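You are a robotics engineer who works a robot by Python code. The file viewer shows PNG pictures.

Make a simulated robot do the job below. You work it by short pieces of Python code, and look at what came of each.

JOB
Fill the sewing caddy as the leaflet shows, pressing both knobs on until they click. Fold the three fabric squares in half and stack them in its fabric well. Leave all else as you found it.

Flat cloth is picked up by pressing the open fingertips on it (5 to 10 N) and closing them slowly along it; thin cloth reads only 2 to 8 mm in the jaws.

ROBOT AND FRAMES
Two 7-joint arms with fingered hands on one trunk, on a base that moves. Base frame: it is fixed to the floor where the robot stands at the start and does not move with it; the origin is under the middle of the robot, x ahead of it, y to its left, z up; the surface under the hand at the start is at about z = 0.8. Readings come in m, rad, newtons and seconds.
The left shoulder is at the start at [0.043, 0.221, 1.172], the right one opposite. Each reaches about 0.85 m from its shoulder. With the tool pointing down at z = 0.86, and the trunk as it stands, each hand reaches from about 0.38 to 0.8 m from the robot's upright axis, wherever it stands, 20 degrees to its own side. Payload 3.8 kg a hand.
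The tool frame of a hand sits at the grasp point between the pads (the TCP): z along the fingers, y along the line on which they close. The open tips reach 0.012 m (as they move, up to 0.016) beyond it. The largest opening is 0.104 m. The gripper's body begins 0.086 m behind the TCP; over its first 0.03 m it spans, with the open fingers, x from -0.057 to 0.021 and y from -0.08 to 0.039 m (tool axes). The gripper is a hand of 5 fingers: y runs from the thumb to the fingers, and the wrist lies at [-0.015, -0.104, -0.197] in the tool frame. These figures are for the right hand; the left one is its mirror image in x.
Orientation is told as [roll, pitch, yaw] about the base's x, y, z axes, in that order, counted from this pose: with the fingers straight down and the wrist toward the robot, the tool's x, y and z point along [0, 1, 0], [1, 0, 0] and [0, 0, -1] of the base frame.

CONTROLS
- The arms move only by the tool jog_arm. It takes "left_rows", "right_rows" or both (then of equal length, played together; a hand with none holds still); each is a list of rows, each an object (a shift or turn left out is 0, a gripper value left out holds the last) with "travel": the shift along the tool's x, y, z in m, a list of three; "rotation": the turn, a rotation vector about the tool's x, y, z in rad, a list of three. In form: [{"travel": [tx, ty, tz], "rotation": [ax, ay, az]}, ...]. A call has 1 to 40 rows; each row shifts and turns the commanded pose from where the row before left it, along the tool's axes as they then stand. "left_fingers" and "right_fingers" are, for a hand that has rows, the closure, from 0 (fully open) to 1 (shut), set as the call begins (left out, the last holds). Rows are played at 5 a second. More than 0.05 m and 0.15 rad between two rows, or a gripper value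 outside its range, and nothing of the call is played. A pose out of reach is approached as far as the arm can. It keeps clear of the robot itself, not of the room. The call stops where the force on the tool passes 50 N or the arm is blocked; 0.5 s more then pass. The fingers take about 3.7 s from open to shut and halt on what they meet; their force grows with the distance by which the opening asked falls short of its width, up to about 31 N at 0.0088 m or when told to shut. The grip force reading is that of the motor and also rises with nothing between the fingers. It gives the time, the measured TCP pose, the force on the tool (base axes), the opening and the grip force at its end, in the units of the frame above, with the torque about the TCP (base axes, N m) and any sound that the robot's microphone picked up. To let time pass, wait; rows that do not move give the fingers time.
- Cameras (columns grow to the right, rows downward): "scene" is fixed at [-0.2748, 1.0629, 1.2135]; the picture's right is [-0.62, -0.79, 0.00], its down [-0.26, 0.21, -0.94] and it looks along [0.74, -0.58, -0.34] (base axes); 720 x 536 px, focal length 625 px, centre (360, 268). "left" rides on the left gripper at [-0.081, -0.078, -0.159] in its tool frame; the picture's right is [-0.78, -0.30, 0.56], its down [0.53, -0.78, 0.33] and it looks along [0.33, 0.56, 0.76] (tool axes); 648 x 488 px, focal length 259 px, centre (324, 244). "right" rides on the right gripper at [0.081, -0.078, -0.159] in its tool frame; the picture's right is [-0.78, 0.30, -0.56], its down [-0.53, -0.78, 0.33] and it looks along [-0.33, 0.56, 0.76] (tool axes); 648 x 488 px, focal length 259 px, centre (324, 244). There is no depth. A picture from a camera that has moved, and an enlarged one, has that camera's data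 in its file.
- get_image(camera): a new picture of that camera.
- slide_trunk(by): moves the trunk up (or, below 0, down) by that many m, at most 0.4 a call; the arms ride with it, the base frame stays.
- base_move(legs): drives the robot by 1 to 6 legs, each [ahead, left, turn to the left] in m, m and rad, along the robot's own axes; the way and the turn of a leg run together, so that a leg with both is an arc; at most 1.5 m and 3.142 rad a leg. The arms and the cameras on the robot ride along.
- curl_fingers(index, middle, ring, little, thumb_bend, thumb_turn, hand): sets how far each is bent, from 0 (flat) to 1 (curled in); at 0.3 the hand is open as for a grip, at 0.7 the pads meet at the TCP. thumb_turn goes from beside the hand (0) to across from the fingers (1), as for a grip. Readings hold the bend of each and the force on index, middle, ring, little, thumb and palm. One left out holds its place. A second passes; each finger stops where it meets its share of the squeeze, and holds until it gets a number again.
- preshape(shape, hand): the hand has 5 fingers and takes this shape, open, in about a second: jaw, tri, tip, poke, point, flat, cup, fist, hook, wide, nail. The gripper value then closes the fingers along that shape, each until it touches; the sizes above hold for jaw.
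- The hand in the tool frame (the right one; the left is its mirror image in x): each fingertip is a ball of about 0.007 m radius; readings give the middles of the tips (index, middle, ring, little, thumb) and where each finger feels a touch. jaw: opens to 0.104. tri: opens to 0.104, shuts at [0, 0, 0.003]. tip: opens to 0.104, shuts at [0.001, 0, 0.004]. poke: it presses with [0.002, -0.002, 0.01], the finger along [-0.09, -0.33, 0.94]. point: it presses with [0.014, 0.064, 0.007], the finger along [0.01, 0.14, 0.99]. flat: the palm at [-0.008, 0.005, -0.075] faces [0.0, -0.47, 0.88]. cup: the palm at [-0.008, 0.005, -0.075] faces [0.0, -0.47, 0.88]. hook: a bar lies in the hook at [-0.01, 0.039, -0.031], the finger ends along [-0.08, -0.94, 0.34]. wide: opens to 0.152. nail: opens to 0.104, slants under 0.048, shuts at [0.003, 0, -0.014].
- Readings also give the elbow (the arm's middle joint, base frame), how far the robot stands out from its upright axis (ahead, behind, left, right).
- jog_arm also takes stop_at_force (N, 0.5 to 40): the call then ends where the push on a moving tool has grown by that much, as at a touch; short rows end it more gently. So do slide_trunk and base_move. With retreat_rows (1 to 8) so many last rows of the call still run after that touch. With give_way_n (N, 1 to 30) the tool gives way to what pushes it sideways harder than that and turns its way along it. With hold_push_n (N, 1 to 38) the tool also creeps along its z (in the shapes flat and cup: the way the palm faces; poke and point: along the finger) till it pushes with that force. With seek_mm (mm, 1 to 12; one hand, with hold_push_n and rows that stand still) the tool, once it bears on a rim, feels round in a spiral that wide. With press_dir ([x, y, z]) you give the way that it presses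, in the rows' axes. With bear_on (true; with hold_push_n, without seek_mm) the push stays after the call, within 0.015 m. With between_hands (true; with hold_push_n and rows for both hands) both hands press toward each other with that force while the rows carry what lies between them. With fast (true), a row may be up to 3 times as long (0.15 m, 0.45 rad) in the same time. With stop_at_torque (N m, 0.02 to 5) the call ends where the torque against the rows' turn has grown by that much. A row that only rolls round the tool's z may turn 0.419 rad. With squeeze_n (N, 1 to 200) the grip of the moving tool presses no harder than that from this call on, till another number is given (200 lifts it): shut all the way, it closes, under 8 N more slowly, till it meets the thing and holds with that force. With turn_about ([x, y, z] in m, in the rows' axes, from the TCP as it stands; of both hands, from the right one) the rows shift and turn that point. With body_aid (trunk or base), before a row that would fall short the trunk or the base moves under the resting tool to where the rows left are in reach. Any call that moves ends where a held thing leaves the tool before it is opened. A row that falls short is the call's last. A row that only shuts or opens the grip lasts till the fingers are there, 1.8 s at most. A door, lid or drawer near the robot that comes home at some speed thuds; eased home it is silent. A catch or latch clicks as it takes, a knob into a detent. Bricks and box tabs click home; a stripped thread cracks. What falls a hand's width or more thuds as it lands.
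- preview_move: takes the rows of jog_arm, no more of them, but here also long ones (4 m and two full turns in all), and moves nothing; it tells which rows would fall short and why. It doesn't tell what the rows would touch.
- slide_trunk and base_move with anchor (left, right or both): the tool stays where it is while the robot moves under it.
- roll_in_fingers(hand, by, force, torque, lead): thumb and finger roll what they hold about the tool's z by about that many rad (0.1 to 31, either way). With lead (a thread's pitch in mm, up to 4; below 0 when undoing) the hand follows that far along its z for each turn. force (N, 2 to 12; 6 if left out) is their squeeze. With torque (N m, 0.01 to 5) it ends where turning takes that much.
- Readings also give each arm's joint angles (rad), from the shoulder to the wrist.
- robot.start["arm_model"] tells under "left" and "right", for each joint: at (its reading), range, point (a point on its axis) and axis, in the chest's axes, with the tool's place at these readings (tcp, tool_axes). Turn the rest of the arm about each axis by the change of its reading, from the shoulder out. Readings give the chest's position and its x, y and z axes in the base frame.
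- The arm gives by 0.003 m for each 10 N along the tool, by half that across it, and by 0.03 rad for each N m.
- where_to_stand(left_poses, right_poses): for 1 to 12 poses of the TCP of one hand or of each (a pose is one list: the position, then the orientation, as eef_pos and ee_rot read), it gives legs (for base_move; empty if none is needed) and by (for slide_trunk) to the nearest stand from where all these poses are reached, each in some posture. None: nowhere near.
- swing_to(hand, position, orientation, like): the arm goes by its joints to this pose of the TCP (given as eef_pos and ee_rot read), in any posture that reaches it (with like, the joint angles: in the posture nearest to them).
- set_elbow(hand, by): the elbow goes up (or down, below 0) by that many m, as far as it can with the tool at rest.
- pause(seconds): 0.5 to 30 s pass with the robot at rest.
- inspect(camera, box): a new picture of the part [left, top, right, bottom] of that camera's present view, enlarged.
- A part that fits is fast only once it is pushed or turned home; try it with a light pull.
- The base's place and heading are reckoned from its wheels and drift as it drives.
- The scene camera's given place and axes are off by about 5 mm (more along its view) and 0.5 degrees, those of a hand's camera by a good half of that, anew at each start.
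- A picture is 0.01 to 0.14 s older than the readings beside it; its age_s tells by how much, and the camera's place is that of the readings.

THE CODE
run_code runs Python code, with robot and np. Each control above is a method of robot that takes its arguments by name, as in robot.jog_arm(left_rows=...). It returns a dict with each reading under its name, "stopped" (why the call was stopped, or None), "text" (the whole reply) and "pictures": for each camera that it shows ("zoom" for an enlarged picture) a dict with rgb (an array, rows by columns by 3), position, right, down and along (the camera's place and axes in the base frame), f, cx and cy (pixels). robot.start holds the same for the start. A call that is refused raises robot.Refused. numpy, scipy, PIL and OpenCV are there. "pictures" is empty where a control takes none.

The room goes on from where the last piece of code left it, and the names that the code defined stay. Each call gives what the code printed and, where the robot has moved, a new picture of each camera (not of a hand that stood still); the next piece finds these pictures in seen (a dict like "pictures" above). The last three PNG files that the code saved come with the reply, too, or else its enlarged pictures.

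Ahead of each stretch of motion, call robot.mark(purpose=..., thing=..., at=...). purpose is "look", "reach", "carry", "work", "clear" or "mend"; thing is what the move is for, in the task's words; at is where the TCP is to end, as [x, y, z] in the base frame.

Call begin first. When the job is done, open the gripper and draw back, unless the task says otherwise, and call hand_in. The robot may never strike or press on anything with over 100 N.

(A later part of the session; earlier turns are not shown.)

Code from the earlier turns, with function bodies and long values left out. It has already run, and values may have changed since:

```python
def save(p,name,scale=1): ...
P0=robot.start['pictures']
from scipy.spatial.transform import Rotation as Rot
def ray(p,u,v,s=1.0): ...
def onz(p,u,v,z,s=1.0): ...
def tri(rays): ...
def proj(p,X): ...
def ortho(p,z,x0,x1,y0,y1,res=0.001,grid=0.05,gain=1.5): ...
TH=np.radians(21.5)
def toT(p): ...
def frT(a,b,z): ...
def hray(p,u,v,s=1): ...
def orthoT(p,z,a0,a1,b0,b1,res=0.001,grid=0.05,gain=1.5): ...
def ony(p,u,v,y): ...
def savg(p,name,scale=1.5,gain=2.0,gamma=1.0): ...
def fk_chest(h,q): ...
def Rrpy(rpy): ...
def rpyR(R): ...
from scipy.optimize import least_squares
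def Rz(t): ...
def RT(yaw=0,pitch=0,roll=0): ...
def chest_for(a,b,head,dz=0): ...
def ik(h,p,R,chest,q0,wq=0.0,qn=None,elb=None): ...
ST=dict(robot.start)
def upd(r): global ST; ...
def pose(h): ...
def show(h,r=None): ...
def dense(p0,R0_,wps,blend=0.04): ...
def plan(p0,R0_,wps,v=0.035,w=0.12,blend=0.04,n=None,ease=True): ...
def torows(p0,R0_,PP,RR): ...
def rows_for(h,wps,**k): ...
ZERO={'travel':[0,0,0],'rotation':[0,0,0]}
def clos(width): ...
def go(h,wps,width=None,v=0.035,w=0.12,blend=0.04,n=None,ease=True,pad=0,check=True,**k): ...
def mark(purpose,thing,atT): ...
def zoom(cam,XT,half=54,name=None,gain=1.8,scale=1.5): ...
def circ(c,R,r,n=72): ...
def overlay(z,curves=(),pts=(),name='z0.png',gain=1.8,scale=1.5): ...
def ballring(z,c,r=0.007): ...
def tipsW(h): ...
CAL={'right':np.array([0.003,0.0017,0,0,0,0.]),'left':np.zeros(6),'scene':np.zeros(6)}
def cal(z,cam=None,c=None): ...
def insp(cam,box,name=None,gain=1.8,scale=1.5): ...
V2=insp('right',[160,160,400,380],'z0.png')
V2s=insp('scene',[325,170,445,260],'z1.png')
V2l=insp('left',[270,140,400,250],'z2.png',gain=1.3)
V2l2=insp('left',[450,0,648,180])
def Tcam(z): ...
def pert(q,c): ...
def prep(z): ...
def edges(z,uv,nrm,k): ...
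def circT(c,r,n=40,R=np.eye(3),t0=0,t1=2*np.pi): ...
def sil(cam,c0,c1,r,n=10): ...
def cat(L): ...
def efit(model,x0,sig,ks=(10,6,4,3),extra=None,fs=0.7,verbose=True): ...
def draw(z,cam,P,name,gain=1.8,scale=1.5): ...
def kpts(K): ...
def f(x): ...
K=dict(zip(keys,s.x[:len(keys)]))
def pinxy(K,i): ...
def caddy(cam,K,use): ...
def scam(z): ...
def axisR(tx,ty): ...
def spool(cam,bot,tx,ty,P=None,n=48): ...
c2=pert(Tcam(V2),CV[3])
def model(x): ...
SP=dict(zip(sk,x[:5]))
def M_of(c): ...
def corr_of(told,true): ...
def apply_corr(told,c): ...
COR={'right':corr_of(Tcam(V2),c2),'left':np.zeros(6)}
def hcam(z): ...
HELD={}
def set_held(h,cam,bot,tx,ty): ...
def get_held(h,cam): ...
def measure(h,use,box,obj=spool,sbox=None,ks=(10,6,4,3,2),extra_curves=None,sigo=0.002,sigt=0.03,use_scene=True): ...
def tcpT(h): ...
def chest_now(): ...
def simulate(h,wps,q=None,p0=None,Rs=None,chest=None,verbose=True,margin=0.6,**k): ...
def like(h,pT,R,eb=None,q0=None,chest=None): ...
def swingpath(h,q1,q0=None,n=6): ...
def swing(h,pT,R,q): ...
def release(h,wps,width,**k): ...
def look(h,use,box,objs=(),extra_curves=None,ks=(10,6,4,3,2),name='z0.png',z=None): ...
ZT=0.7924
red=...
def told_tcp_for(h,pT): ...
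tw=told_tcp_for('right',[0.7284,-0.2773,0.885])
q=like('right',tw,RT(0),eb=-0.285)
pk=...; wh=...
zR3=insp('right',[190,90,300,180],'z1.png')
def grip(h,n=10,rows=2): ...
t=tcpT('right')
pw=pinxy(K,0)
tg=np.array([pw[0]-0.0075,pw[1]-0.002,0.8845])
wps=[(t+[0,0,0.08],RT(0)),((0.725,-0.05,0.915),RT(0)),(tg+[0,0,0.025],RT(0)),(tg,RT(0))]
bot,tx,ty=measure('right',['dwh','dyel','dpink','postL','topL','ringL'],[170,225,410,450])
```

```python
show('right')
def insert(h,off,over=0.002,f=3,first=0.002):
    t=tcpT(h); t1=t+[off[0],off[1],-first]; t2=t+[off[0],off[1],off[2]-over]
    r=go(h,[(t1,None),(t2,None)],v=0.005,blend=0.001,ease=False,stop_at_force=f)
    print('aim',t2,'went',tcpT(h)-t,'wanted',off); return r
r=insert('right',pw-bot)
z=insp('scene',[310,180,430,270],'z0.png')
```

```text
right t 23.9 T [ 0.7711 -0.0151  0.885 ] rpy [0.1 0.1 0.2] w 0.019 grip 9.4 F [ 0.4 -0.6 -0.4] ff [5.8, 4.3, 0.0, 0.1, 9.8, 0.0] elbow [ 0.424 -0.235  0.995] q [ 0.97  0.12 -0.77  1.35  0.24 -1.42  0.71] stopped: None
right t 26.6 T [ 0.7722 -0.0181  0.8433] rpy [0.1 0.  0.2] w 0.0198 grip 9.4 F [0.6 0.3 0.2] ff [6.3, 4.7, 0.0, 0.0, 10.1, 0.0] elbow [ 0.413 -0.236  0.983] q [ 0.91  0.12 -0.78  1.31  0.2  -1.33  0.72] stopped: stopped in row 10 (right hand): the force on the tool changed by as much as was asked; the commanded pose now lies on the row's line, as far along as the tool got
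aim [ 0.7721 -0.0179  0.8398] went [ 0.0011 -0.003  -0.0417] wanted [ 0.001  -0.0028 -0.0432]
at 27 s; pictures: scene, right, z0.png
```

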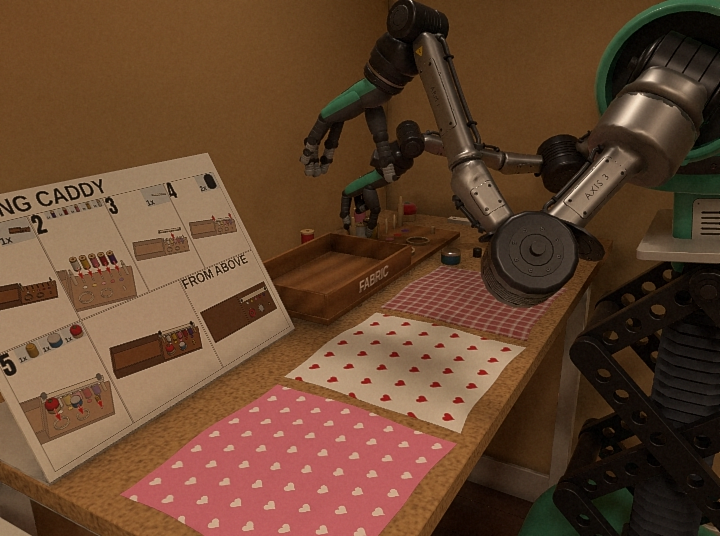

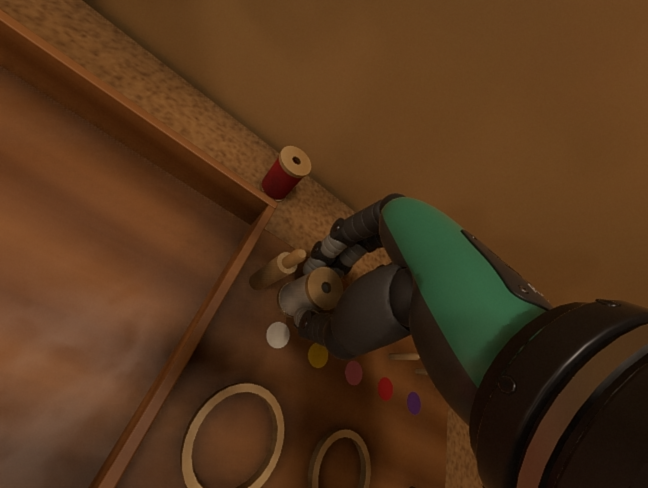

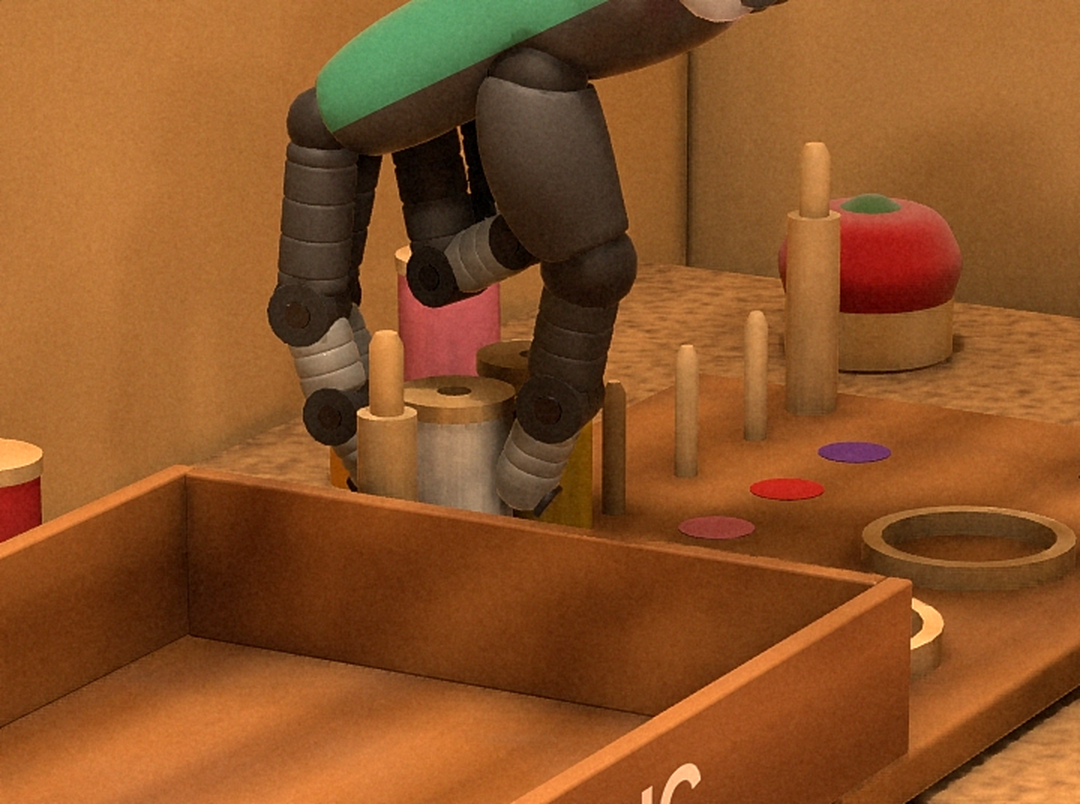

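```python
cs=scam(z); zH=insp('right',[200,130,440,390],'z0.png'); cH=hcam(zH)
def true_tool(h):
    p,R=pose(h); pT=toT(p); RT_=Rz(-TH)@R; c=COR[h]; off=RT_@np.array([0.081 if h=='right' else -0.081,-0.078,-0.159])
    dR=Rot.from_rotvec(c[3:]).as_matrix(); return pT+off+c[:3]-dR@off,dR@RT_
pT,RTo=true_tool('right'); print(pT)
def ontoolx(cam,u,v,x):
    o,d=ray(cam,u,v,1.5); o=RTo.T@(o-pT); d=RTo.T@d; s=(x-o[0])/d[0]; return o+s*d, s/(cam['f']*1.5)
for n,u,v,rp,x in [('iMCP',315,120,28,0.012),('iPIP',300,315,32,0.011),('iDIP',333,415,30,0.010),('tMCP',598,270,40,0.0),('tDIP',555,408,37,0),('ttip',527,483,31,0),('thenar',550,160,72,0),('rPIP',437,277,30,-0.026),('rDIP',517,240,30,-0.025)]:
    P_,sc=ontoolx(cs,u,v,x); print(n,P_,round(rp*sc,4))
cs2=scam(V2s)
print('well far right top outer',tri([ray(c2,360,22,1.5),ray(cs2,52,555,1.5)]))
print('well near right top outer',tri([ray(c2,3,517,1.5),ray(cs2,777,669,1.5)]))
# left camera pose from the caddy
cl,o=look('left',['dwh','dyel','pwh','pyel','postL','topL','ringL'],None,[(spool,red,0.0003)],z=V2l2,name='z1.png',ks=(16,12,8,5,3,2))
cl2=hcam(V2l); print('purple',onz(cl2,452,354,ZT+SP['H'],1.5),'stand corner',onz(cl2,441,549,ZT+0.003,1.5),'well far left',onz(cl2,497,506,0.853,1.5))
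Zl=insp('left',[200,140,400,330],'z2.png',gain=1.3); Zls=insp('scene',[180,140,330,340])
```

```text
[ 0.7795 -0.014   0.8471]
iMCP [ 0.012   0.0313 -0.0766] 0.0067
iPIP [ 0.011   0.0369 -0.0278] 0.0078
iDIP [ 0.01    0.0285 -0.0036] 0.0073
tMCP [ 0.     -0.0391 -0.0454] 0.0095
tDIP [ 0.     -0.0276 -0.0102] 0.0089
ttip [ 0.     -0.0199  0.0095] 0.0075
thenar [ 0.     -0.0262 -0.0705] 0.0171
rPIP [-0.026   0.0197 -0.0314] 0.0074
rDIP [-0.025  -0.0034 -0.0435] 0.0073
well far right top outer (array([0.8225, 0.0413, 0.8479]), array([0.0009, 0.0009]))
well near right top outer (array([0.6391, 0.0363, 0.8456]), array([0.0052, 0.0052]))
edge fit: n 116 median 1.77 inliers 0.34
edge fit: n 77 median 1.1 inliers 0.49
obj [0.8757 0.0475 0.7925]
cor [ 0.0074 -0.0041 -0.0065  0.0025  0.0006  0.0019]
purple [0.8829 0.3331 0.8436] stand corner [0.8655 0.3783 0.7954] well far left [0.8173 0.3369 0.853 ]
at 27 s; pictures: z0.png, z1.png, z2.png
```

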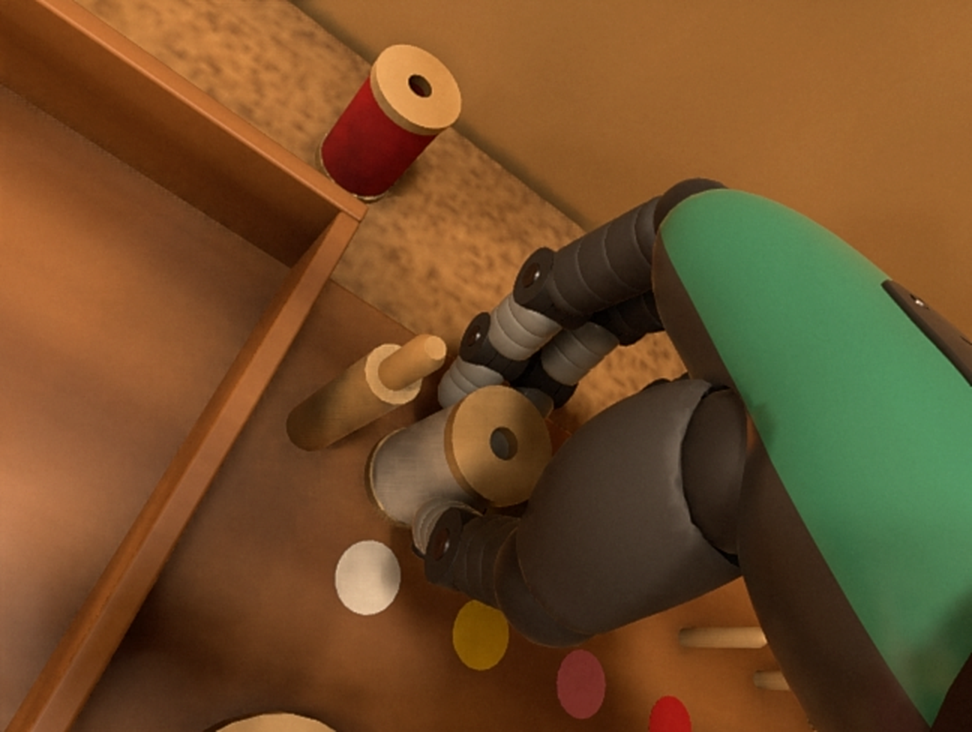

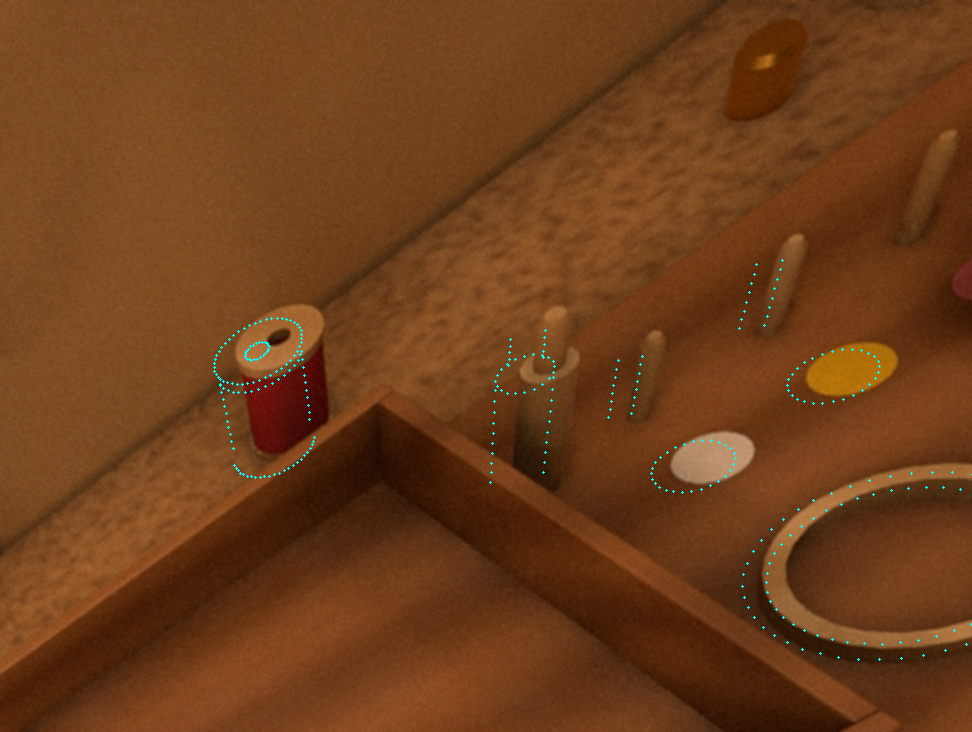

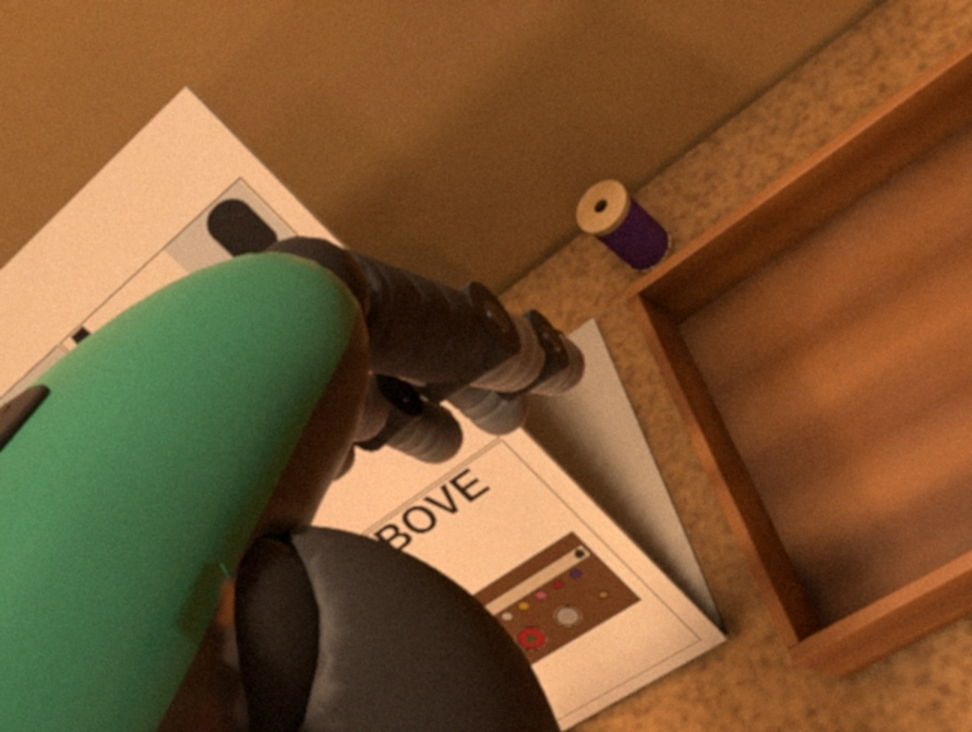

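```python
def pnp(z,pairs,s=1.5,sig=(0.008,0.006)):
    c0=Tcam(z)
    def f(x): return np.r_[np.concatenate([proj(pert(c0,x),np.array(X))*s-[u,v] for X,u,v in pairs]),x[:3]/sig[0],x[3:]/sig[1]]
    r=least_squares(f,np.zeros(6),x_scale=0.001); COR[z['cam']]=corr_of(c0,pert(c0,r.x)); print('pnp res',np.abs(r.fun[:-6]).max().round(1),COR[z['cam']]); return pert(c0,r.x)
D=kpts(K)
pnp(V2l2,[(D['dot_wh'],712,458),(D['dot_yel'],851,369),(D['pin_wh'],655,334),(D['pin_yel'],795,238),(D['pin_pink'],948,133),(D['postL_top'],556,311),(red+[0,0,SP['H']],279,337)])
cl,o=look('left',['dwh','dyel','pwh','pyel','ppink','postL','topL','ringL'],None,[(spool,red,0.0003)],z=V2l2,name='z0.png',ks=(5,4,3,2))
cl2=hcam(V2l); pur=onz(cl2,452,354,ZT+SP['H'],1.5)-[0,0,SP['H']]
pur=efit(lambda x:[(V2l,cl2,*spool(cl2,x,0,0))],pur,[0.003,0.003,0.001],ks=(5,3,2)); print('purple',pur)
print('stand corner',onz(cl2,441,549,ZT+0.003,1.5),'well far left',onz(cl2,497,506,0.848,1.5))
cl3=hcam(Zl); cs0=scam({**P0['scene'],'cam':'scene'})
print('leaflet top right',tri([ray(cl3,185,87,1.5),ray(cs0,207,153)]))
print('leaflet bottom right',tri([ray(cl3,726,636,1.5),ray(cs0,294,329)]))
print('well near left top',onz(cl3,789,653,0.848,1.5),onz(cs0,324,295,0.848))
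print('well far right',onz(cl,384,387,0.848,1.5),onz(c2,360,22,0.848,1.5),onz(c2,3,517,0.848,1.5),onz(cs2,777,669,0.848,1.5))
# hand camera against the fingertips
for nm,(u,v),(us,vs),rd in [('index',(590,357),(627,203),[0.0088,0.016,0.0036]),('thumb',(570,517),(786,208),[-0.0001,-0.0207,0.0025])]:
    X,e=tri([ray(c2,u,v,1.5),ray(cs2,us,vs,1.5)]); p,R=V2['tool']['right']; Xt=toT(p+R@np.array(rd))
    ct=Tcam(V2); print(nm,X,e,'told',Xt,'in cam true',M_of(c2).T@(X-c2['position']),'in cam told',M_of(ct).T@(Xt-ct['position']))
```

```text
pnp res 1.5 [ 0.0038  0.0098 -0.0017 -0.0083  0.0009  0.0032]
edge fit: n 205 median 0.31 inliers 0.9
edge fit: n 132 median 0.36 inliers 0.88
obj [0.8775 0.0464 0.7925]
cor [ 0.006   0.0082 -0.0003 -0.0062  0.0056  0.0038]
edge fit: n 129 median 0.35 inliers 0.91
purple [0.8824 0.344  0.7924]
stand corner [0.8643 0.3889 0.7954] well far left [0.8213 0.3494 0.848 ]
leaflet top right (array([0.8223, 0.3902, 1.0632]), array([0.0003, 0.0003]))
leaflet bottom right (array([0.67  , 0.3896, 0.7964]), array([0.0001, 0.0001]))
well near left top [0.6342 0.3502 0.848 ] [0.636  0.3525 0.848 ]
well far right [0.8221 0.043  0.848 ] [0.8235 0.0416 0.848 ] [0.6437 0.0381 0.848 ] [0.6303 0.0432 0.848 ]
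index [ 0.7157 -0.0504  0.9258] [0.0003 0.0003] told [ 0.7071 -0.0533  0.9271] in cam true [-0.01    0.0182  0.205 ] in cam told [-0.0095  0.0187  0.2004]
thumb [ 0.6784 -0.0591  0.927 ] [0. 0.] told [ 0.6704 -0.0619  0.9281] in cam true [-0.0135  0.0514  0.1864] in cam told [-0.0128  0.0516  0.1821]
at 27 s; pictures: z0.png
```

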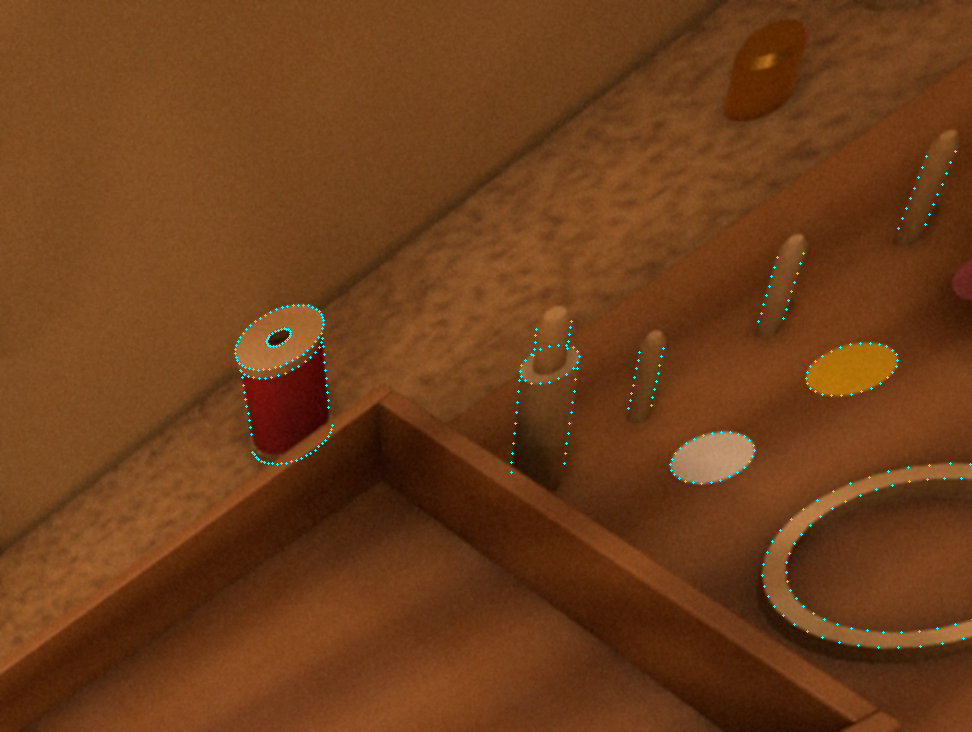

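```python
CAL['right']=np.array([0.0036,0.002,-0.0045,0,0,0.]); COR['right']=corr_of(Tcam(zH),cH); print(COR['right'],told_tcp_for('right',[0,0,0]))
def handballs(h,width,shape='tri'):
    yt=width/2+0.007; df=yt-0.016; dt=yt-0.0205; ch=[]
    for x in (0.009,-0.009):
        ch.append([((x*1.3,0.031,-0.082),0.0085),((x*1.2,0.037+0.55*df,-0.033),0.008),((x*1.1,0.0285+0.85*df,-0.009),0.0075),((x,yt,0.0036),0.007),((x,yt+0.005,0.008),0.003)])
    ch.append([((0,-0.026-0.2*dt,-0.076),0.019),((0,-0.039-0.45*dt,-0.051),0.0105),((0,-0.0276-0.8*dt,-0.016),0.009),((0,-yt,0.0036),0.0075),((0,-yt-0.005,0.008),0.003)])
    ch.append([((-0.031,0.03,-0.085),0.0085),((-0.026,0.02,-0.036),0.008),((-0.025,-0.003,-0.048),0.0075)])
    ch.append([((-0.049,0.025,-0.09),0.0085),((-0.043,0.018,-0.046),0.008),((-0.037,-0.003,-0.055),0.0075)])
    for x in (0.0,-0.036): ch.append([((x,0.012,-0.098),0.021),((x,-0.04,-0.12),0.024)])
    ch.append([((-0.015,-0.06,-0.14),0.04),((-0.015,-0.104,-0.197),0.048)])
    ch.append([((0.05,-0.08,-0.165),0.025),((0.085,-0.085,-0.17),0.028)])
    P=[];Rr=[]
    for c in ch:
        for (p,r),(q,s) in zip(c[:-1],c[1:]):
            for t in np.linspace(0,1,6): P.append(np.array(p)*(1-t)+np.array(q)*t); Rr.append(r*(1-t)+s*t)
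    P=np.array(P)
    if h=='left': P[:,0]*=-1
    return P,np.array(Rr)
def dbox(P,lo,hi): return np.linalg.norm(np.maximum(np.maximum(np.array(lo)-P,P-np.array(hi)),0),axis=1)
def dcyl(P,c,r,ztop): return np.hypot(np.maximum(np.linalg.norm(P[:,:2]-np.array(c)[:2],axis=1)-r,0),np.maximum(P[:,2]-ztop,0))
def dleaf(P):
    a=np.array([0.67,0.796]);b=np.array([0.8223,1.0632]);Q=P[:,[0,2]];t=np.clip((Q-a)@(b-a)/((b-a)@(b-a)),0,1)
    return np.hypot(np.linalg.norm(Q-a-t[:,None]*(b-a),axis=1),np.maximum(0.389-P[:,1],0))-0.002
OBS={'back wall':lambda P:0.9294-P[:,0],'side wall':lambda P:P[:,1]+0.4246,'well back':lambda P:dbox(P,[0.8165,0.042,0.7],[0.8225,0.351,0.848]),
'well right':lambda P:dbox(P,[0.635,0.042,0.7],[0.8225,0.048,0.848]),'well left':lambda P:dbox(P,[0.635,0.345,0.7],[0.8225,0.351,0.848]),'well front':lambda P:dbox(P,[0.635,0.042,0.7],[0.641,0.351,0.848]),
'postL':lambda P:dcyl(P,[0.7788,0.0198],0.0072,0.8805),'postR':lambda P:dcyl(P,[0.7788,-0.2078],0.0072,0.8805),'leaflet':dleaf,
'thimble':lambda P:dcyl(P,[0.866,-0.128],0.01,0.818),'wh':lambda P:dcyl(P,pinxy(K,0),0.015,0.858),'yel':lambda P:dcyl(P,pinxy(K,1),0.015,0.858)}
def clear(h,pT,R,width,skip=(),top=4,pr=True):
    P,Rr=handballs(h,width); P=np.array(pT)+P@(Rz(-TH)@R).T
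    d={k:float((f(P)-Rr).min()) for k,f in OBS.items() if k not in skip}; s=sorted(d.items(),key=lambda kv:kv[1])[:top]
    if pr: print('  ',[(k,round(v,4)) for k,v in s])
    return s[0][1]
def graspT(c,R,zc):
    """true TCP so that the middle between the tips lies on the axis c at height zc"""
    Rt=Rz(-TH)@R; return np.array([c[0],c[1],zc])-Rt@np.array([0,0.0,0.0036])
for h,nm,c,cands in [('right','red',red,[(15,12,0),(25,12,0),(20,15,0)]),('right','pink',pk,[(0,12,0),(-15,10,0)]),('left','pur',pur,[(30,15,0),(30,12,8),(30,12,-8),(45,10,10),(45,10,-10),(20,15,-10),(20,15,10)])]:
    for cd in cands:
        R=RT(*cd); p=graspT(c,R,0.829); q,e,pts=ik(h,frT(*(p-[0.007,0.005,0])),R,chest_now(),np.array(ST[h+'_joint angles']),wq=0.001)
        print(nm,cd,'ik',round(e,4),q.round(2),'elbow',toT(pts[3]).round(3),'wrist',toT(pts[5]).round(3)); clear(h,p,R,0.04)
```

```text
[0.0103 0.0022 0.0009 0.0055 0.0034 0.0011] [-0.0098 -0.0032 -0.0002]
red (15, 12, 0) ik 0.0 [ 1.15 -0.13 -0.8   0.62  0.29 -0.72  0.43] elbow [ 0.447 -0.163  1.042] wrist [ 0.736 -0.01   1.004]
   [('back wall', 0.0071), ('well back', 0.0075), ('well right', 0.0075), ('postL', 0.0328)]
red (25, 12, 0) ik 0.0 [ 1.16 -0.12 -0.74  0.58  0.52 -0.67  0.06] elbow [ 0.449 -0.168  1.045] wrist [ 0.747 -0.033  1.004]
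   [('back wall', 0.0074), ('well back', 0.0131), ('well right', 0.0131), ('postL', 0.0344)]
red (20, 15, 0) ik 0.0 [ 1.11 -0.07 -0.81  0.7   0.37 -0.66  0.32] elbow [ 0.443 -0.179  1.03 ] wrist [ 0.733 -0.025  0.996]
   [('well back', 0.0088), ('well right', 0.0088), ('back wall', 0.009), ('postL', 0.0306)]
pink (0, 12, 0) ik 0.0 [ 0.95  0.34 -0.68  1.07  0.34 -0.86  0.48] elbow [ 0.414 -0.301  1.001] wrist [ 0.728 -0.204  1.004]
   [('back wall', 0.0078), ('postR', 0.0357), ('thimble', 0.0404), ('yel', 0.0997)]
pink (-15, 10, 0) ik 0.0 [ 0.99  0.26 -0.7   1.01  0.12 -1.02  0.79] elbow [ 0.425 -0.277  1.006] wrist [ 0.735 -0.168  1.009]
   [('back wall', 0.0047), ('thimble', 0.0338), ('postR', 0.0441), ('yel', 0.0994)]
pur (30, 15, 0) ik 0.0 [ 0.88  0.32 -0.38  1.   -0.12 -0.97  0.82] elbow [0.407 0.304 0.989] wrist [0.735 0.276 0.996]
   [('back wall', 0.0057), ('well back', 0.0115), ('well left', 0.0224), ('leaflet', 0.0409)]
pur (30, 12, 8) ik 0.0 [ 1.    0.29 -0.49  0.84 -0.14 -1.06  0.81] elbow [0.43  0.291 1.013] wrist [0.757 0.256 1.004]
   [('back wall', 0.0009), ('well back', 0.0163), ('well left', 0.0273), ('leaflet', 0.0556)]
pur (30, 12, -8) ik 0.0 [ 0.85  0.33 -0.27  1.02  0.02 -0.92  0.72] elbow [0.401 0.309 0.984] wrist [0.73  0.304 1.   ]
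   [('back wall', 0.0059), ('well back', 0.0115), ('well left', 0.0187), ('leaflet', 0.0204)]
pur (45, 10, 10) ik 0.0002 [ 1.28  0.12 -0.66  0.33 -0.17 -1.1   1.09] elbow [0.471 0.238 1.079] wrist [0.792 0.227 1.008]
   [('back wall', 0.0012), ('well back', 0.0257), ('well left', 0.0377), ('leaflet', 0.0741)]
pur (45, 10, -10) ik 0.0 [ 0.92  0.3  -0.35  0.95 -0.13 -1.05  1.06] elbow [0.415 0.297 0.996] wrist [0.744 0.277 1.003]
   [('back wall', 0.0095), ('well back', 0.0172), ('well left', 0.0284), ('leaflet', 0.0381)]
pur (20, 15, -10) ik 0.0 [ 0.79  0.35 -0.18  1.06  0.21 -0.8   0.43] elbow [0.388 0.317 0.974] wrist [0.716 0.334 0.991]
   [('leaflet', -0.0012), ('back wall', 0.006), ('well back', 0.0064), ('well left', 0.0095)]
pur (20, 15, 10) ik 0.0 [ 0.91  0.33 -0.44  0.97 -0.12 -0.97  0.66] elbow [0.411 0.304 0.994] wrist [0.739 0.268 0.996]
   [('back wall', 0.0024), ('well back', 0.0104), ('well left', 0.0205), ('leaflet', 0.049)]
at 27 s; pictures: none, as the robot has not moved
```

```python
def checkpath(h,wps,width,skip=(),blend=0.04,held=None):
    p0,Rr=pose(h); PP,RR=plan(p0,Rr,[(frT(*w[0]),Rr if w[1] is None else w[1]) for w in wps],v=0.004,w=0.02,ease=False,blend=blend)
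    off=-told_tcp_for(h,[0,0,0]); P,rad=handballs(h,width); best={}
    if held is not None: P=np.r_[P,held[0]]; rad=np.r_[rad,held[1]]
    for p,R in zip(PP,RR):
        Q=toT(p)+off+P@(Rz(-TH)@R).T
        for k,f in OBS.items():
            if k in skip: continue
            d=float((f(Q)-rad).min())
            if d<best.get(k,(9,))[0]: best[k]=(d,toT(p))
    s=sorted(best.items(),key=lambda kv:kv[1][0])[:4]; print('path clearance',[(k,round(v[0],4),v[1].round(3).tolist()) for k,v in s]); return s[0][1][0]
Rr_=RT(25,12); g=told_tcp_for('right',graspT(red,Rr_,0.829)); t=tcpT('right')
wps=[(t+[0,0,0.075],RT(0)),(g+[-0.012,-0.005,0.085],Rr_),(g+[-0.002,0,0.04],Rr_)]
m=checkpath('right',wps,0.042,skip=('wh',),blend=0.03); simulate('right',wps+[(g,Rr_)])
print(robot.preview_move(right_rows=rows_for('right',wps+[(g,Rr_)],blend=0.03))['text'])
if m>0.004:
    mark('clear','white spool',t+[0,0,0.075])
    r=release('right',[(t+[0,0,0.04],RT(0))],0.042,v=0.025,ease=False)
    mark('reach','red spool',g)
    r=go('right',wps,blend=0.03)
    cam,(red2,)=look('right',['dwh','dyel','postL','topL','ringL'],[140,220,420,488],[(spool,red,0.0003)])
    zs=insp('scene',[260,170,380,260],'z1.png')
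```

```text
path clearance [('back wall', 0.0089, [0.866, 0.043, 0.872]), ('yel', 0.02, [0.772, -0.018, 0.847]), ('well back', 0.0255, [0.866, 0.043, 0.872]), ('well right', 0.0255, [0.866, 0.043, 0.872])]
sim q [ 1.26 -0.02 -1.17  0.61  0.81 -0.6   0.25] elbow [ 0.46  -0.187  1.062] b range -0.245 -0.187 zmin 0.985 err 0.0002
every row is in reach
right fingertips at the last pose, as now bent (base frame): [[0.796, 0.375, 0.832], [0.808, 0.361, 0.832], [0.797, 0.327, 0.896], [0.805, 0.318, 0.901], [0.777, 0.344, 0.825]]
right t 28.8 T [ 0.7716 -0.0183  0.8833] rpy [0.2 0.  0.1] w 0.0407 grip 0.0 F [ 0.1  0.3 -0.4] ff [0.1, 0.1, 0.0, 0.0, 0.1, 0.1] elbow [ 0.422 -0.236  0.993] q [ 0.96  0.12 -0.76  1.36  0.23 -1.42  0.7 ] stopped: None
right t 30.8 T [0.8658 0.042  0.8725] rpy [ -0.1 -12.   24.9] w 0.0407 grip 0.1 F [ 0.1  0.1 -0.1] ff [0.1, 0.0, 0.1, 0.0, 0.1, 0.0] elbow [ 0.453 -0.189  1.046] q [ 1.17 -0.03 -0.83  0.77  0.55 -0.79  0.17] stopped: None
edge fit: n 47 median 0.16 inliers 0.89
edge fit: n 130 median 0.19 inliers 0.89
obj [0.8774 0.0465 0.7924]
cor [0.0124 0.0037 0.0001 0.0054 0.0038 0.0013]
at 31 s; pictures: scene, right, z0.png, z1.png
```

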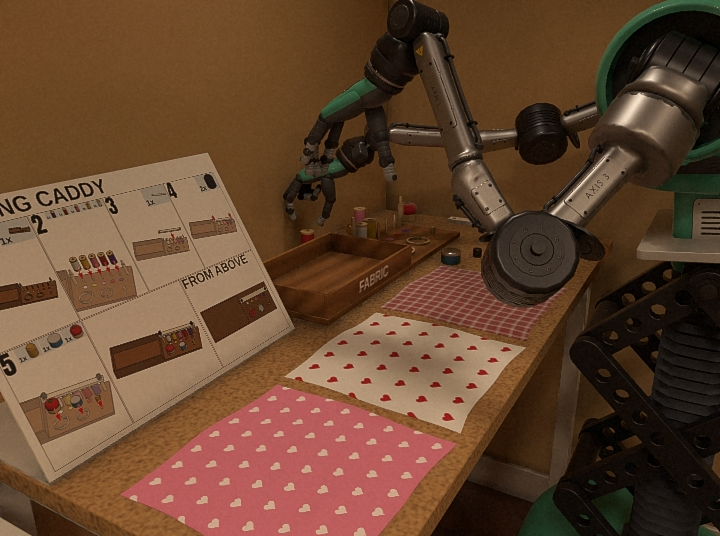

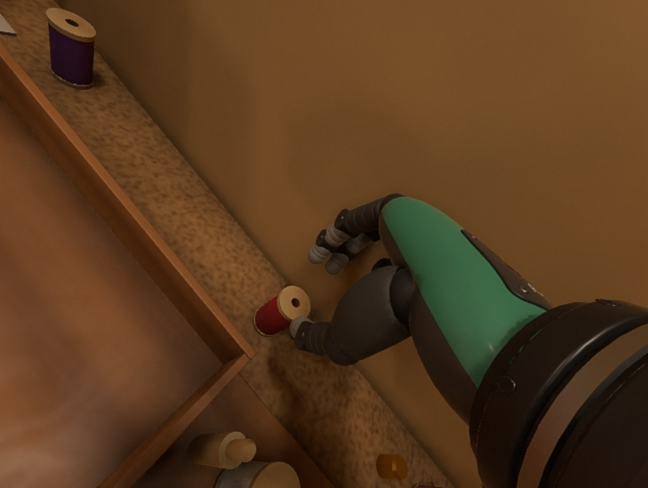

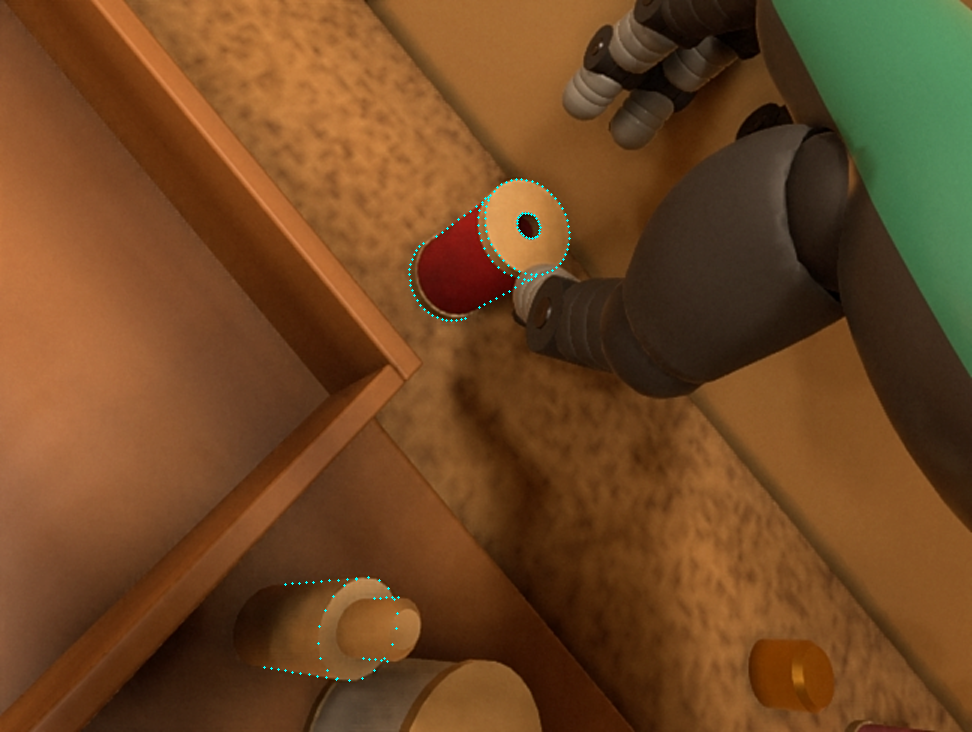

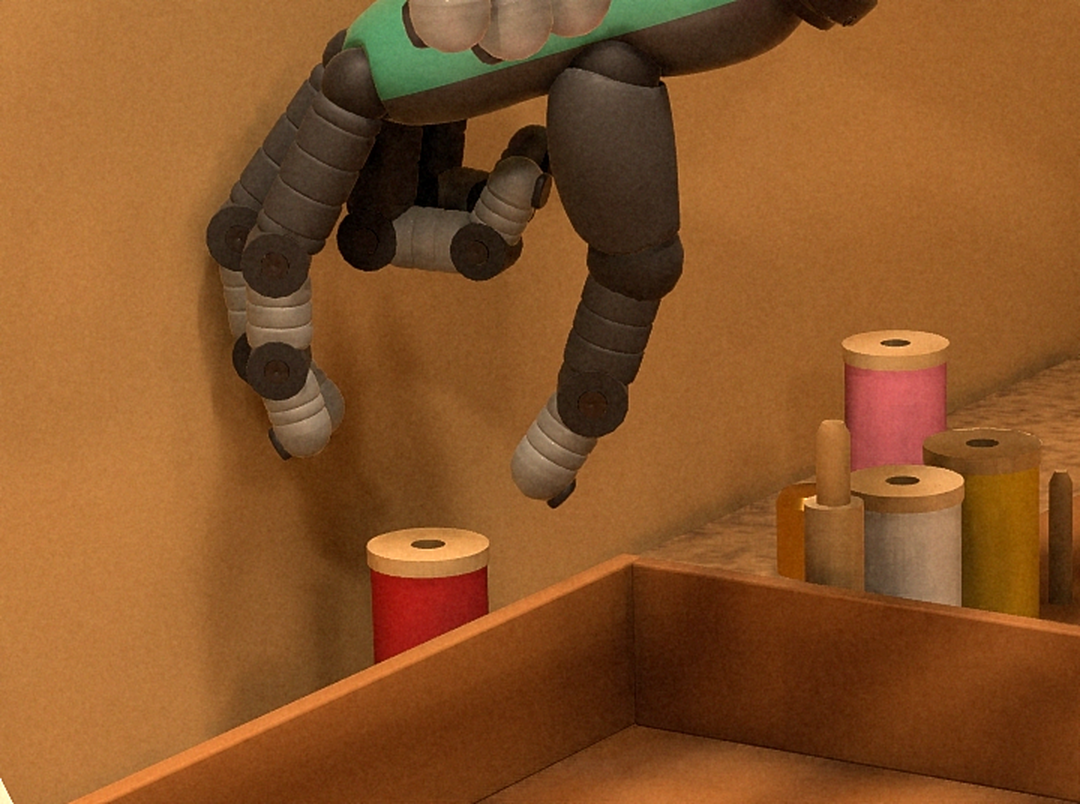

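```python
zP=insp('right',[0,0,140,110]); cP=hcam(zP)
pur2=efit(lambda x:[(zP,cP,*spool(cP,x,0,0)),(V2l,cl2,*spool(cl2,x,0,0))],pur,[0.003,0.003,0.001],ks=(12,8,5,3,2)); print('purple',pur,pur2)
g=told_tcp_for('right',graspT(red2,Rr_,0.829)); print(g,tcpT('right'))
r=go('right',[(g+[0,0,0.03],Rr_),(g,Rr_)],v=0.008,blend=0.005,ease=False,stop_at_force=4)
if not r['stopped']:
    r=grip('right')
    zs=insp('scene',[260,180,380,270],'z1.png'); z=insp('right',[240,220,380,350],'z0.png')
```

```text
edge fit: n 262 median 0.5 inliers 0.82
purple [0.8824 0.344  0.7924] [0.8815 0.3438 0.7926]
[0.8648 0.0415 0.833 ] [0.8658 0.042  0.8725]
right t 32.8 T [0.8657 0.0414 0.832 ] rpy [ -0.1 -12.   25. ] w 0.0407 grip 0.1 F [-0.1  0.2  0.3] ff [0.1, 0.0, 0.0, 0.1, 0.1, 0.1] elbow [ 0.455 -0.187  1.051] q [ 1.2  -0.03 -1.02  0.65  0.68 -0.64  0.21] stopped: None
right t 34.3 T [0.8657 0.0415 0.8322] rpy [ -0.1 -11.9  25. ] w 0.0201 grip 7.0 F [-0.2  0.1  0.1] ff [5.1, 3.3, 0.0, 0.0, 8.0, 0.1] elbow [ 0.455 -0.187  1.05 ] q [ 1.2  -0.03 -1.02  0.65  0.68 -0.65  0.21] stopped: None
[[0.0085, 0.0168, 0.005], [-0.0091, 0.0164, 0.004], [-0.0254, -0.0066, -0.0587], [-0.0356, -0.007, -0.0639], [-0.0009, -0.0196, 0.0027]]
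at 34 s; pictures: scene, right, z1.png, z0.png
```

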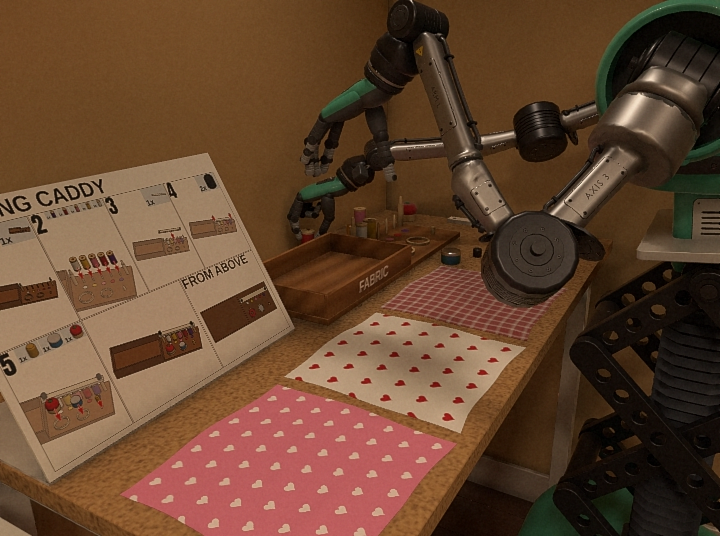

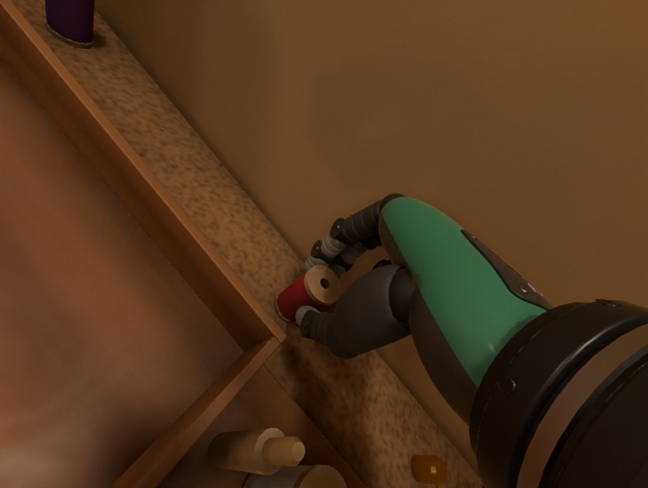

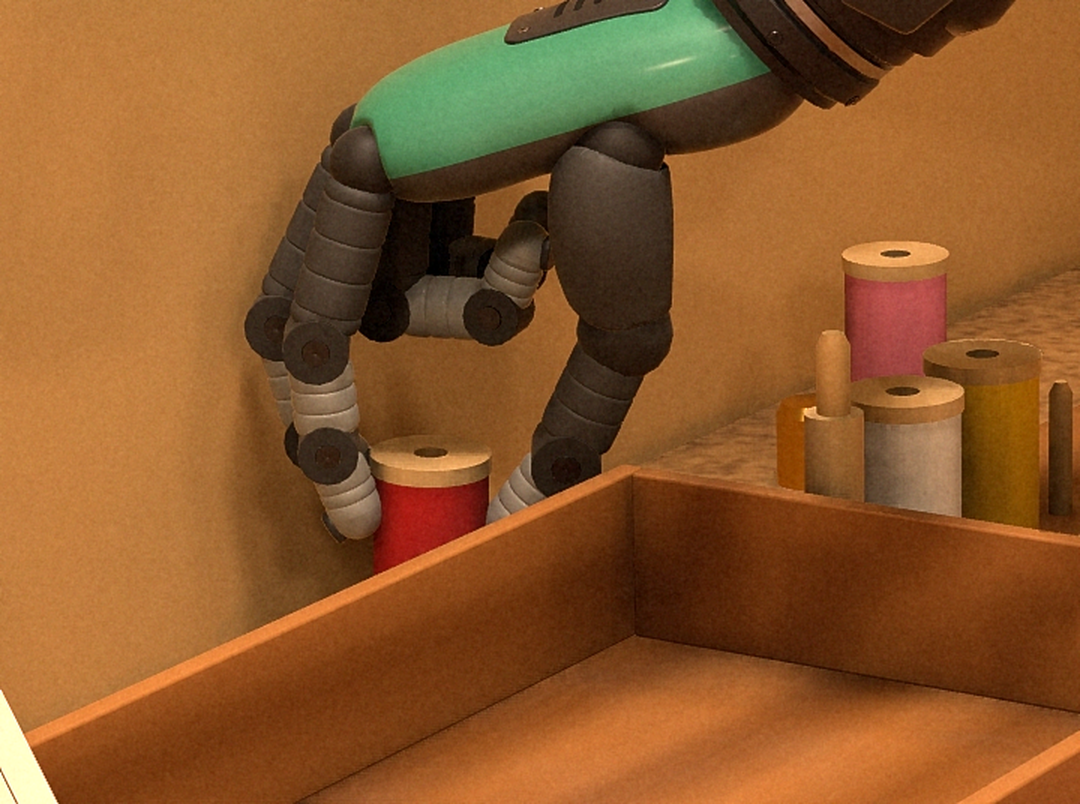

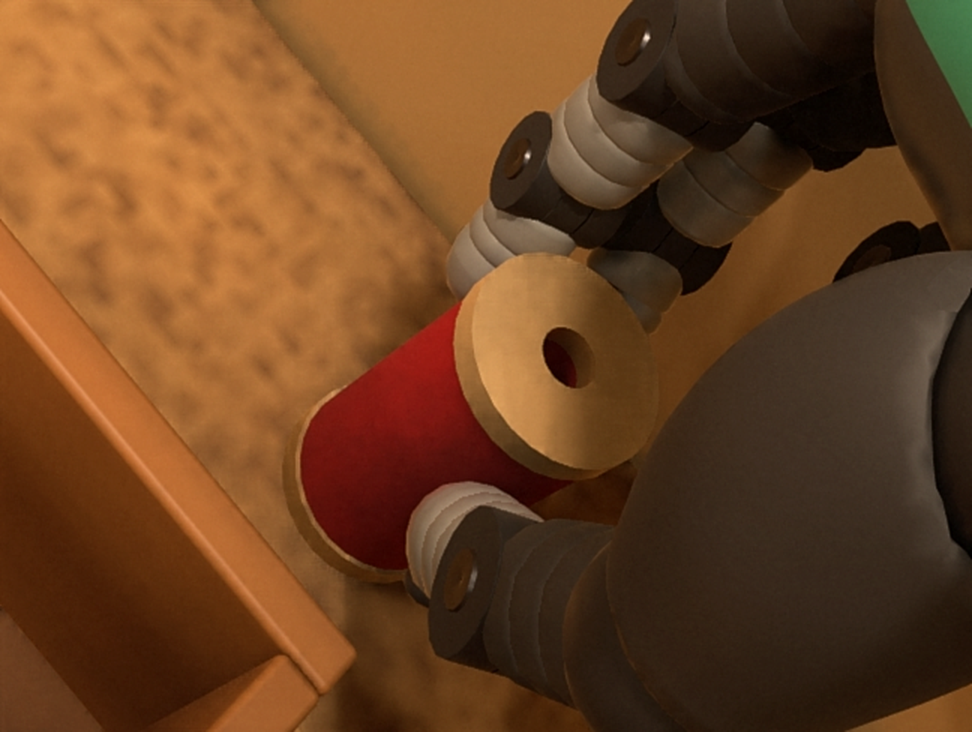

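```python
set_held('right',hcam(z),red2,0,0)
t=tcpT('right'); Rp=RT(0,12); pr_=pinxy(K,3)
def tcp_for_held(h,botT,R,cor=None):
    """told TCP that puts the held thing's bottom at botT with tool orientation R"""
    c=COR[h] if cor is None else cor
    z=insp(h,[0,0,648,488]); ct=Tcam(z); p,Rn=pose(h); RnT=Rz(-TH)@Rn; RT_=Rz(-TH)@R
    camoff=RnT.T@(ct['position']-toT(p)); bt=RnT.T@(M_of(ct)@HELD[h][0])
    return np.asarray(botT)-c[:3]-RT_@camoff-Rot.from_rotvec(c[3:]).as_matrix()@RT_@bt
corp=np.array([0.0103,-0.0005,0.0009,0.0075,0.002,0.0011])
tg=tcp_for_held('right',pr_+[0,0,0.043],Rp,corp); print(tg)
wps=[(t+[-0.004,0,0.08],Rr_),((0.82,-0.10,0.92),RT(5,12)),(tg+[0,0,0.025],Rp),(tg,Rp)]
m=checkpath('right',wps,0.024); q=simulate('right',wps)
mark('carry','red spool',tg-[0,0,0.043])
assert m>0.004
```

```text
[ 0.7686 -0.1351  0.8892]
path clearance [('back wall', 0.0114, [0.865, 0.042, 0.836]), ('well back', 0.0169, [0.865, 0.042, 0.836]), ('well right', 0.0169, [0.865, 0.042, 0.836]), ('postL', 0.0374, [0.865, 0.042, 0.836])]
sim q [ 1.07  0.68 -1.1   1.7   0.42 -1.14  1.  ] elbow [ 0.395 -0.384  1.042] b range -0.385 -0.19 zmin 1.042 err 0.0001
at 34 s; pictures: 103_zoom.png
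```

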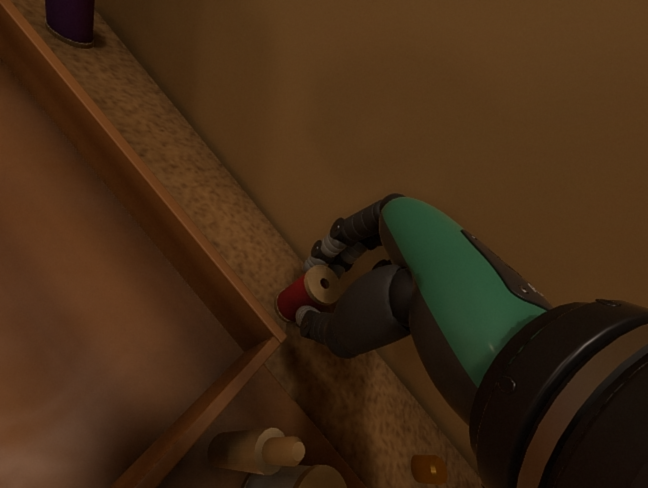

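```python
r=go('right',[(t+[-0.003,0,0.05],Rr_),(t+[-0.012,-0.01,0.088],Rr_)],v=0.03)
tg2=tg+[0,0,0.004]
q=like('right',tg2,Rp,eb=-0.27); swingpath('right',q,n=9)
```

```text
right t 36.0 T [0.8534 0.0312 0.9212] rpy [ -0.1 -12.   24.9] w 0.0194 grip 7.3 F [ 0.1  0.4 -0.1] ff [5.5, 2.6, 0.0, 0.1, 7.4, 0.1] elbow [ 0.461 -0.23   1.059] q [ 1.23  0.11 -0.97  1.    0.66 -0.9   0.31] stopped: None
like [ 0.61  0.21 -0.38  1.7   0.05 -1.29  0.41] err 0.0 elbow [ 0.349 -0.27   0.931]
   [0.853 0.031 0.921] [ 0.461 -0.23   1.059]
   [0.84  0.029 0.913] [ 0.451 -0.235  1.04 ]
   [0.828 0.021 0.908] [ 0.441 -0.24   1.021]
   [0.819 0.008 0.904] [ 0.429 -0.245  1.004]
   [ 0.81  -0.011  0.901] [ 0.416 -0.25   0.987]
   [ 0.801 -0.035  0.898] [ 0.401 -0.255  0.971]
   [ 0.792 -0.064  0.896] [ 0.385 -0.26   0.956]
   [ 0.782 -0.098  0.895] [ 0.368 -0.265  0.943]
   [ 0.769 -0.135  0.893] [ 0.349 -0.27   0.931]
at 36 s; pictures: scene, right
```

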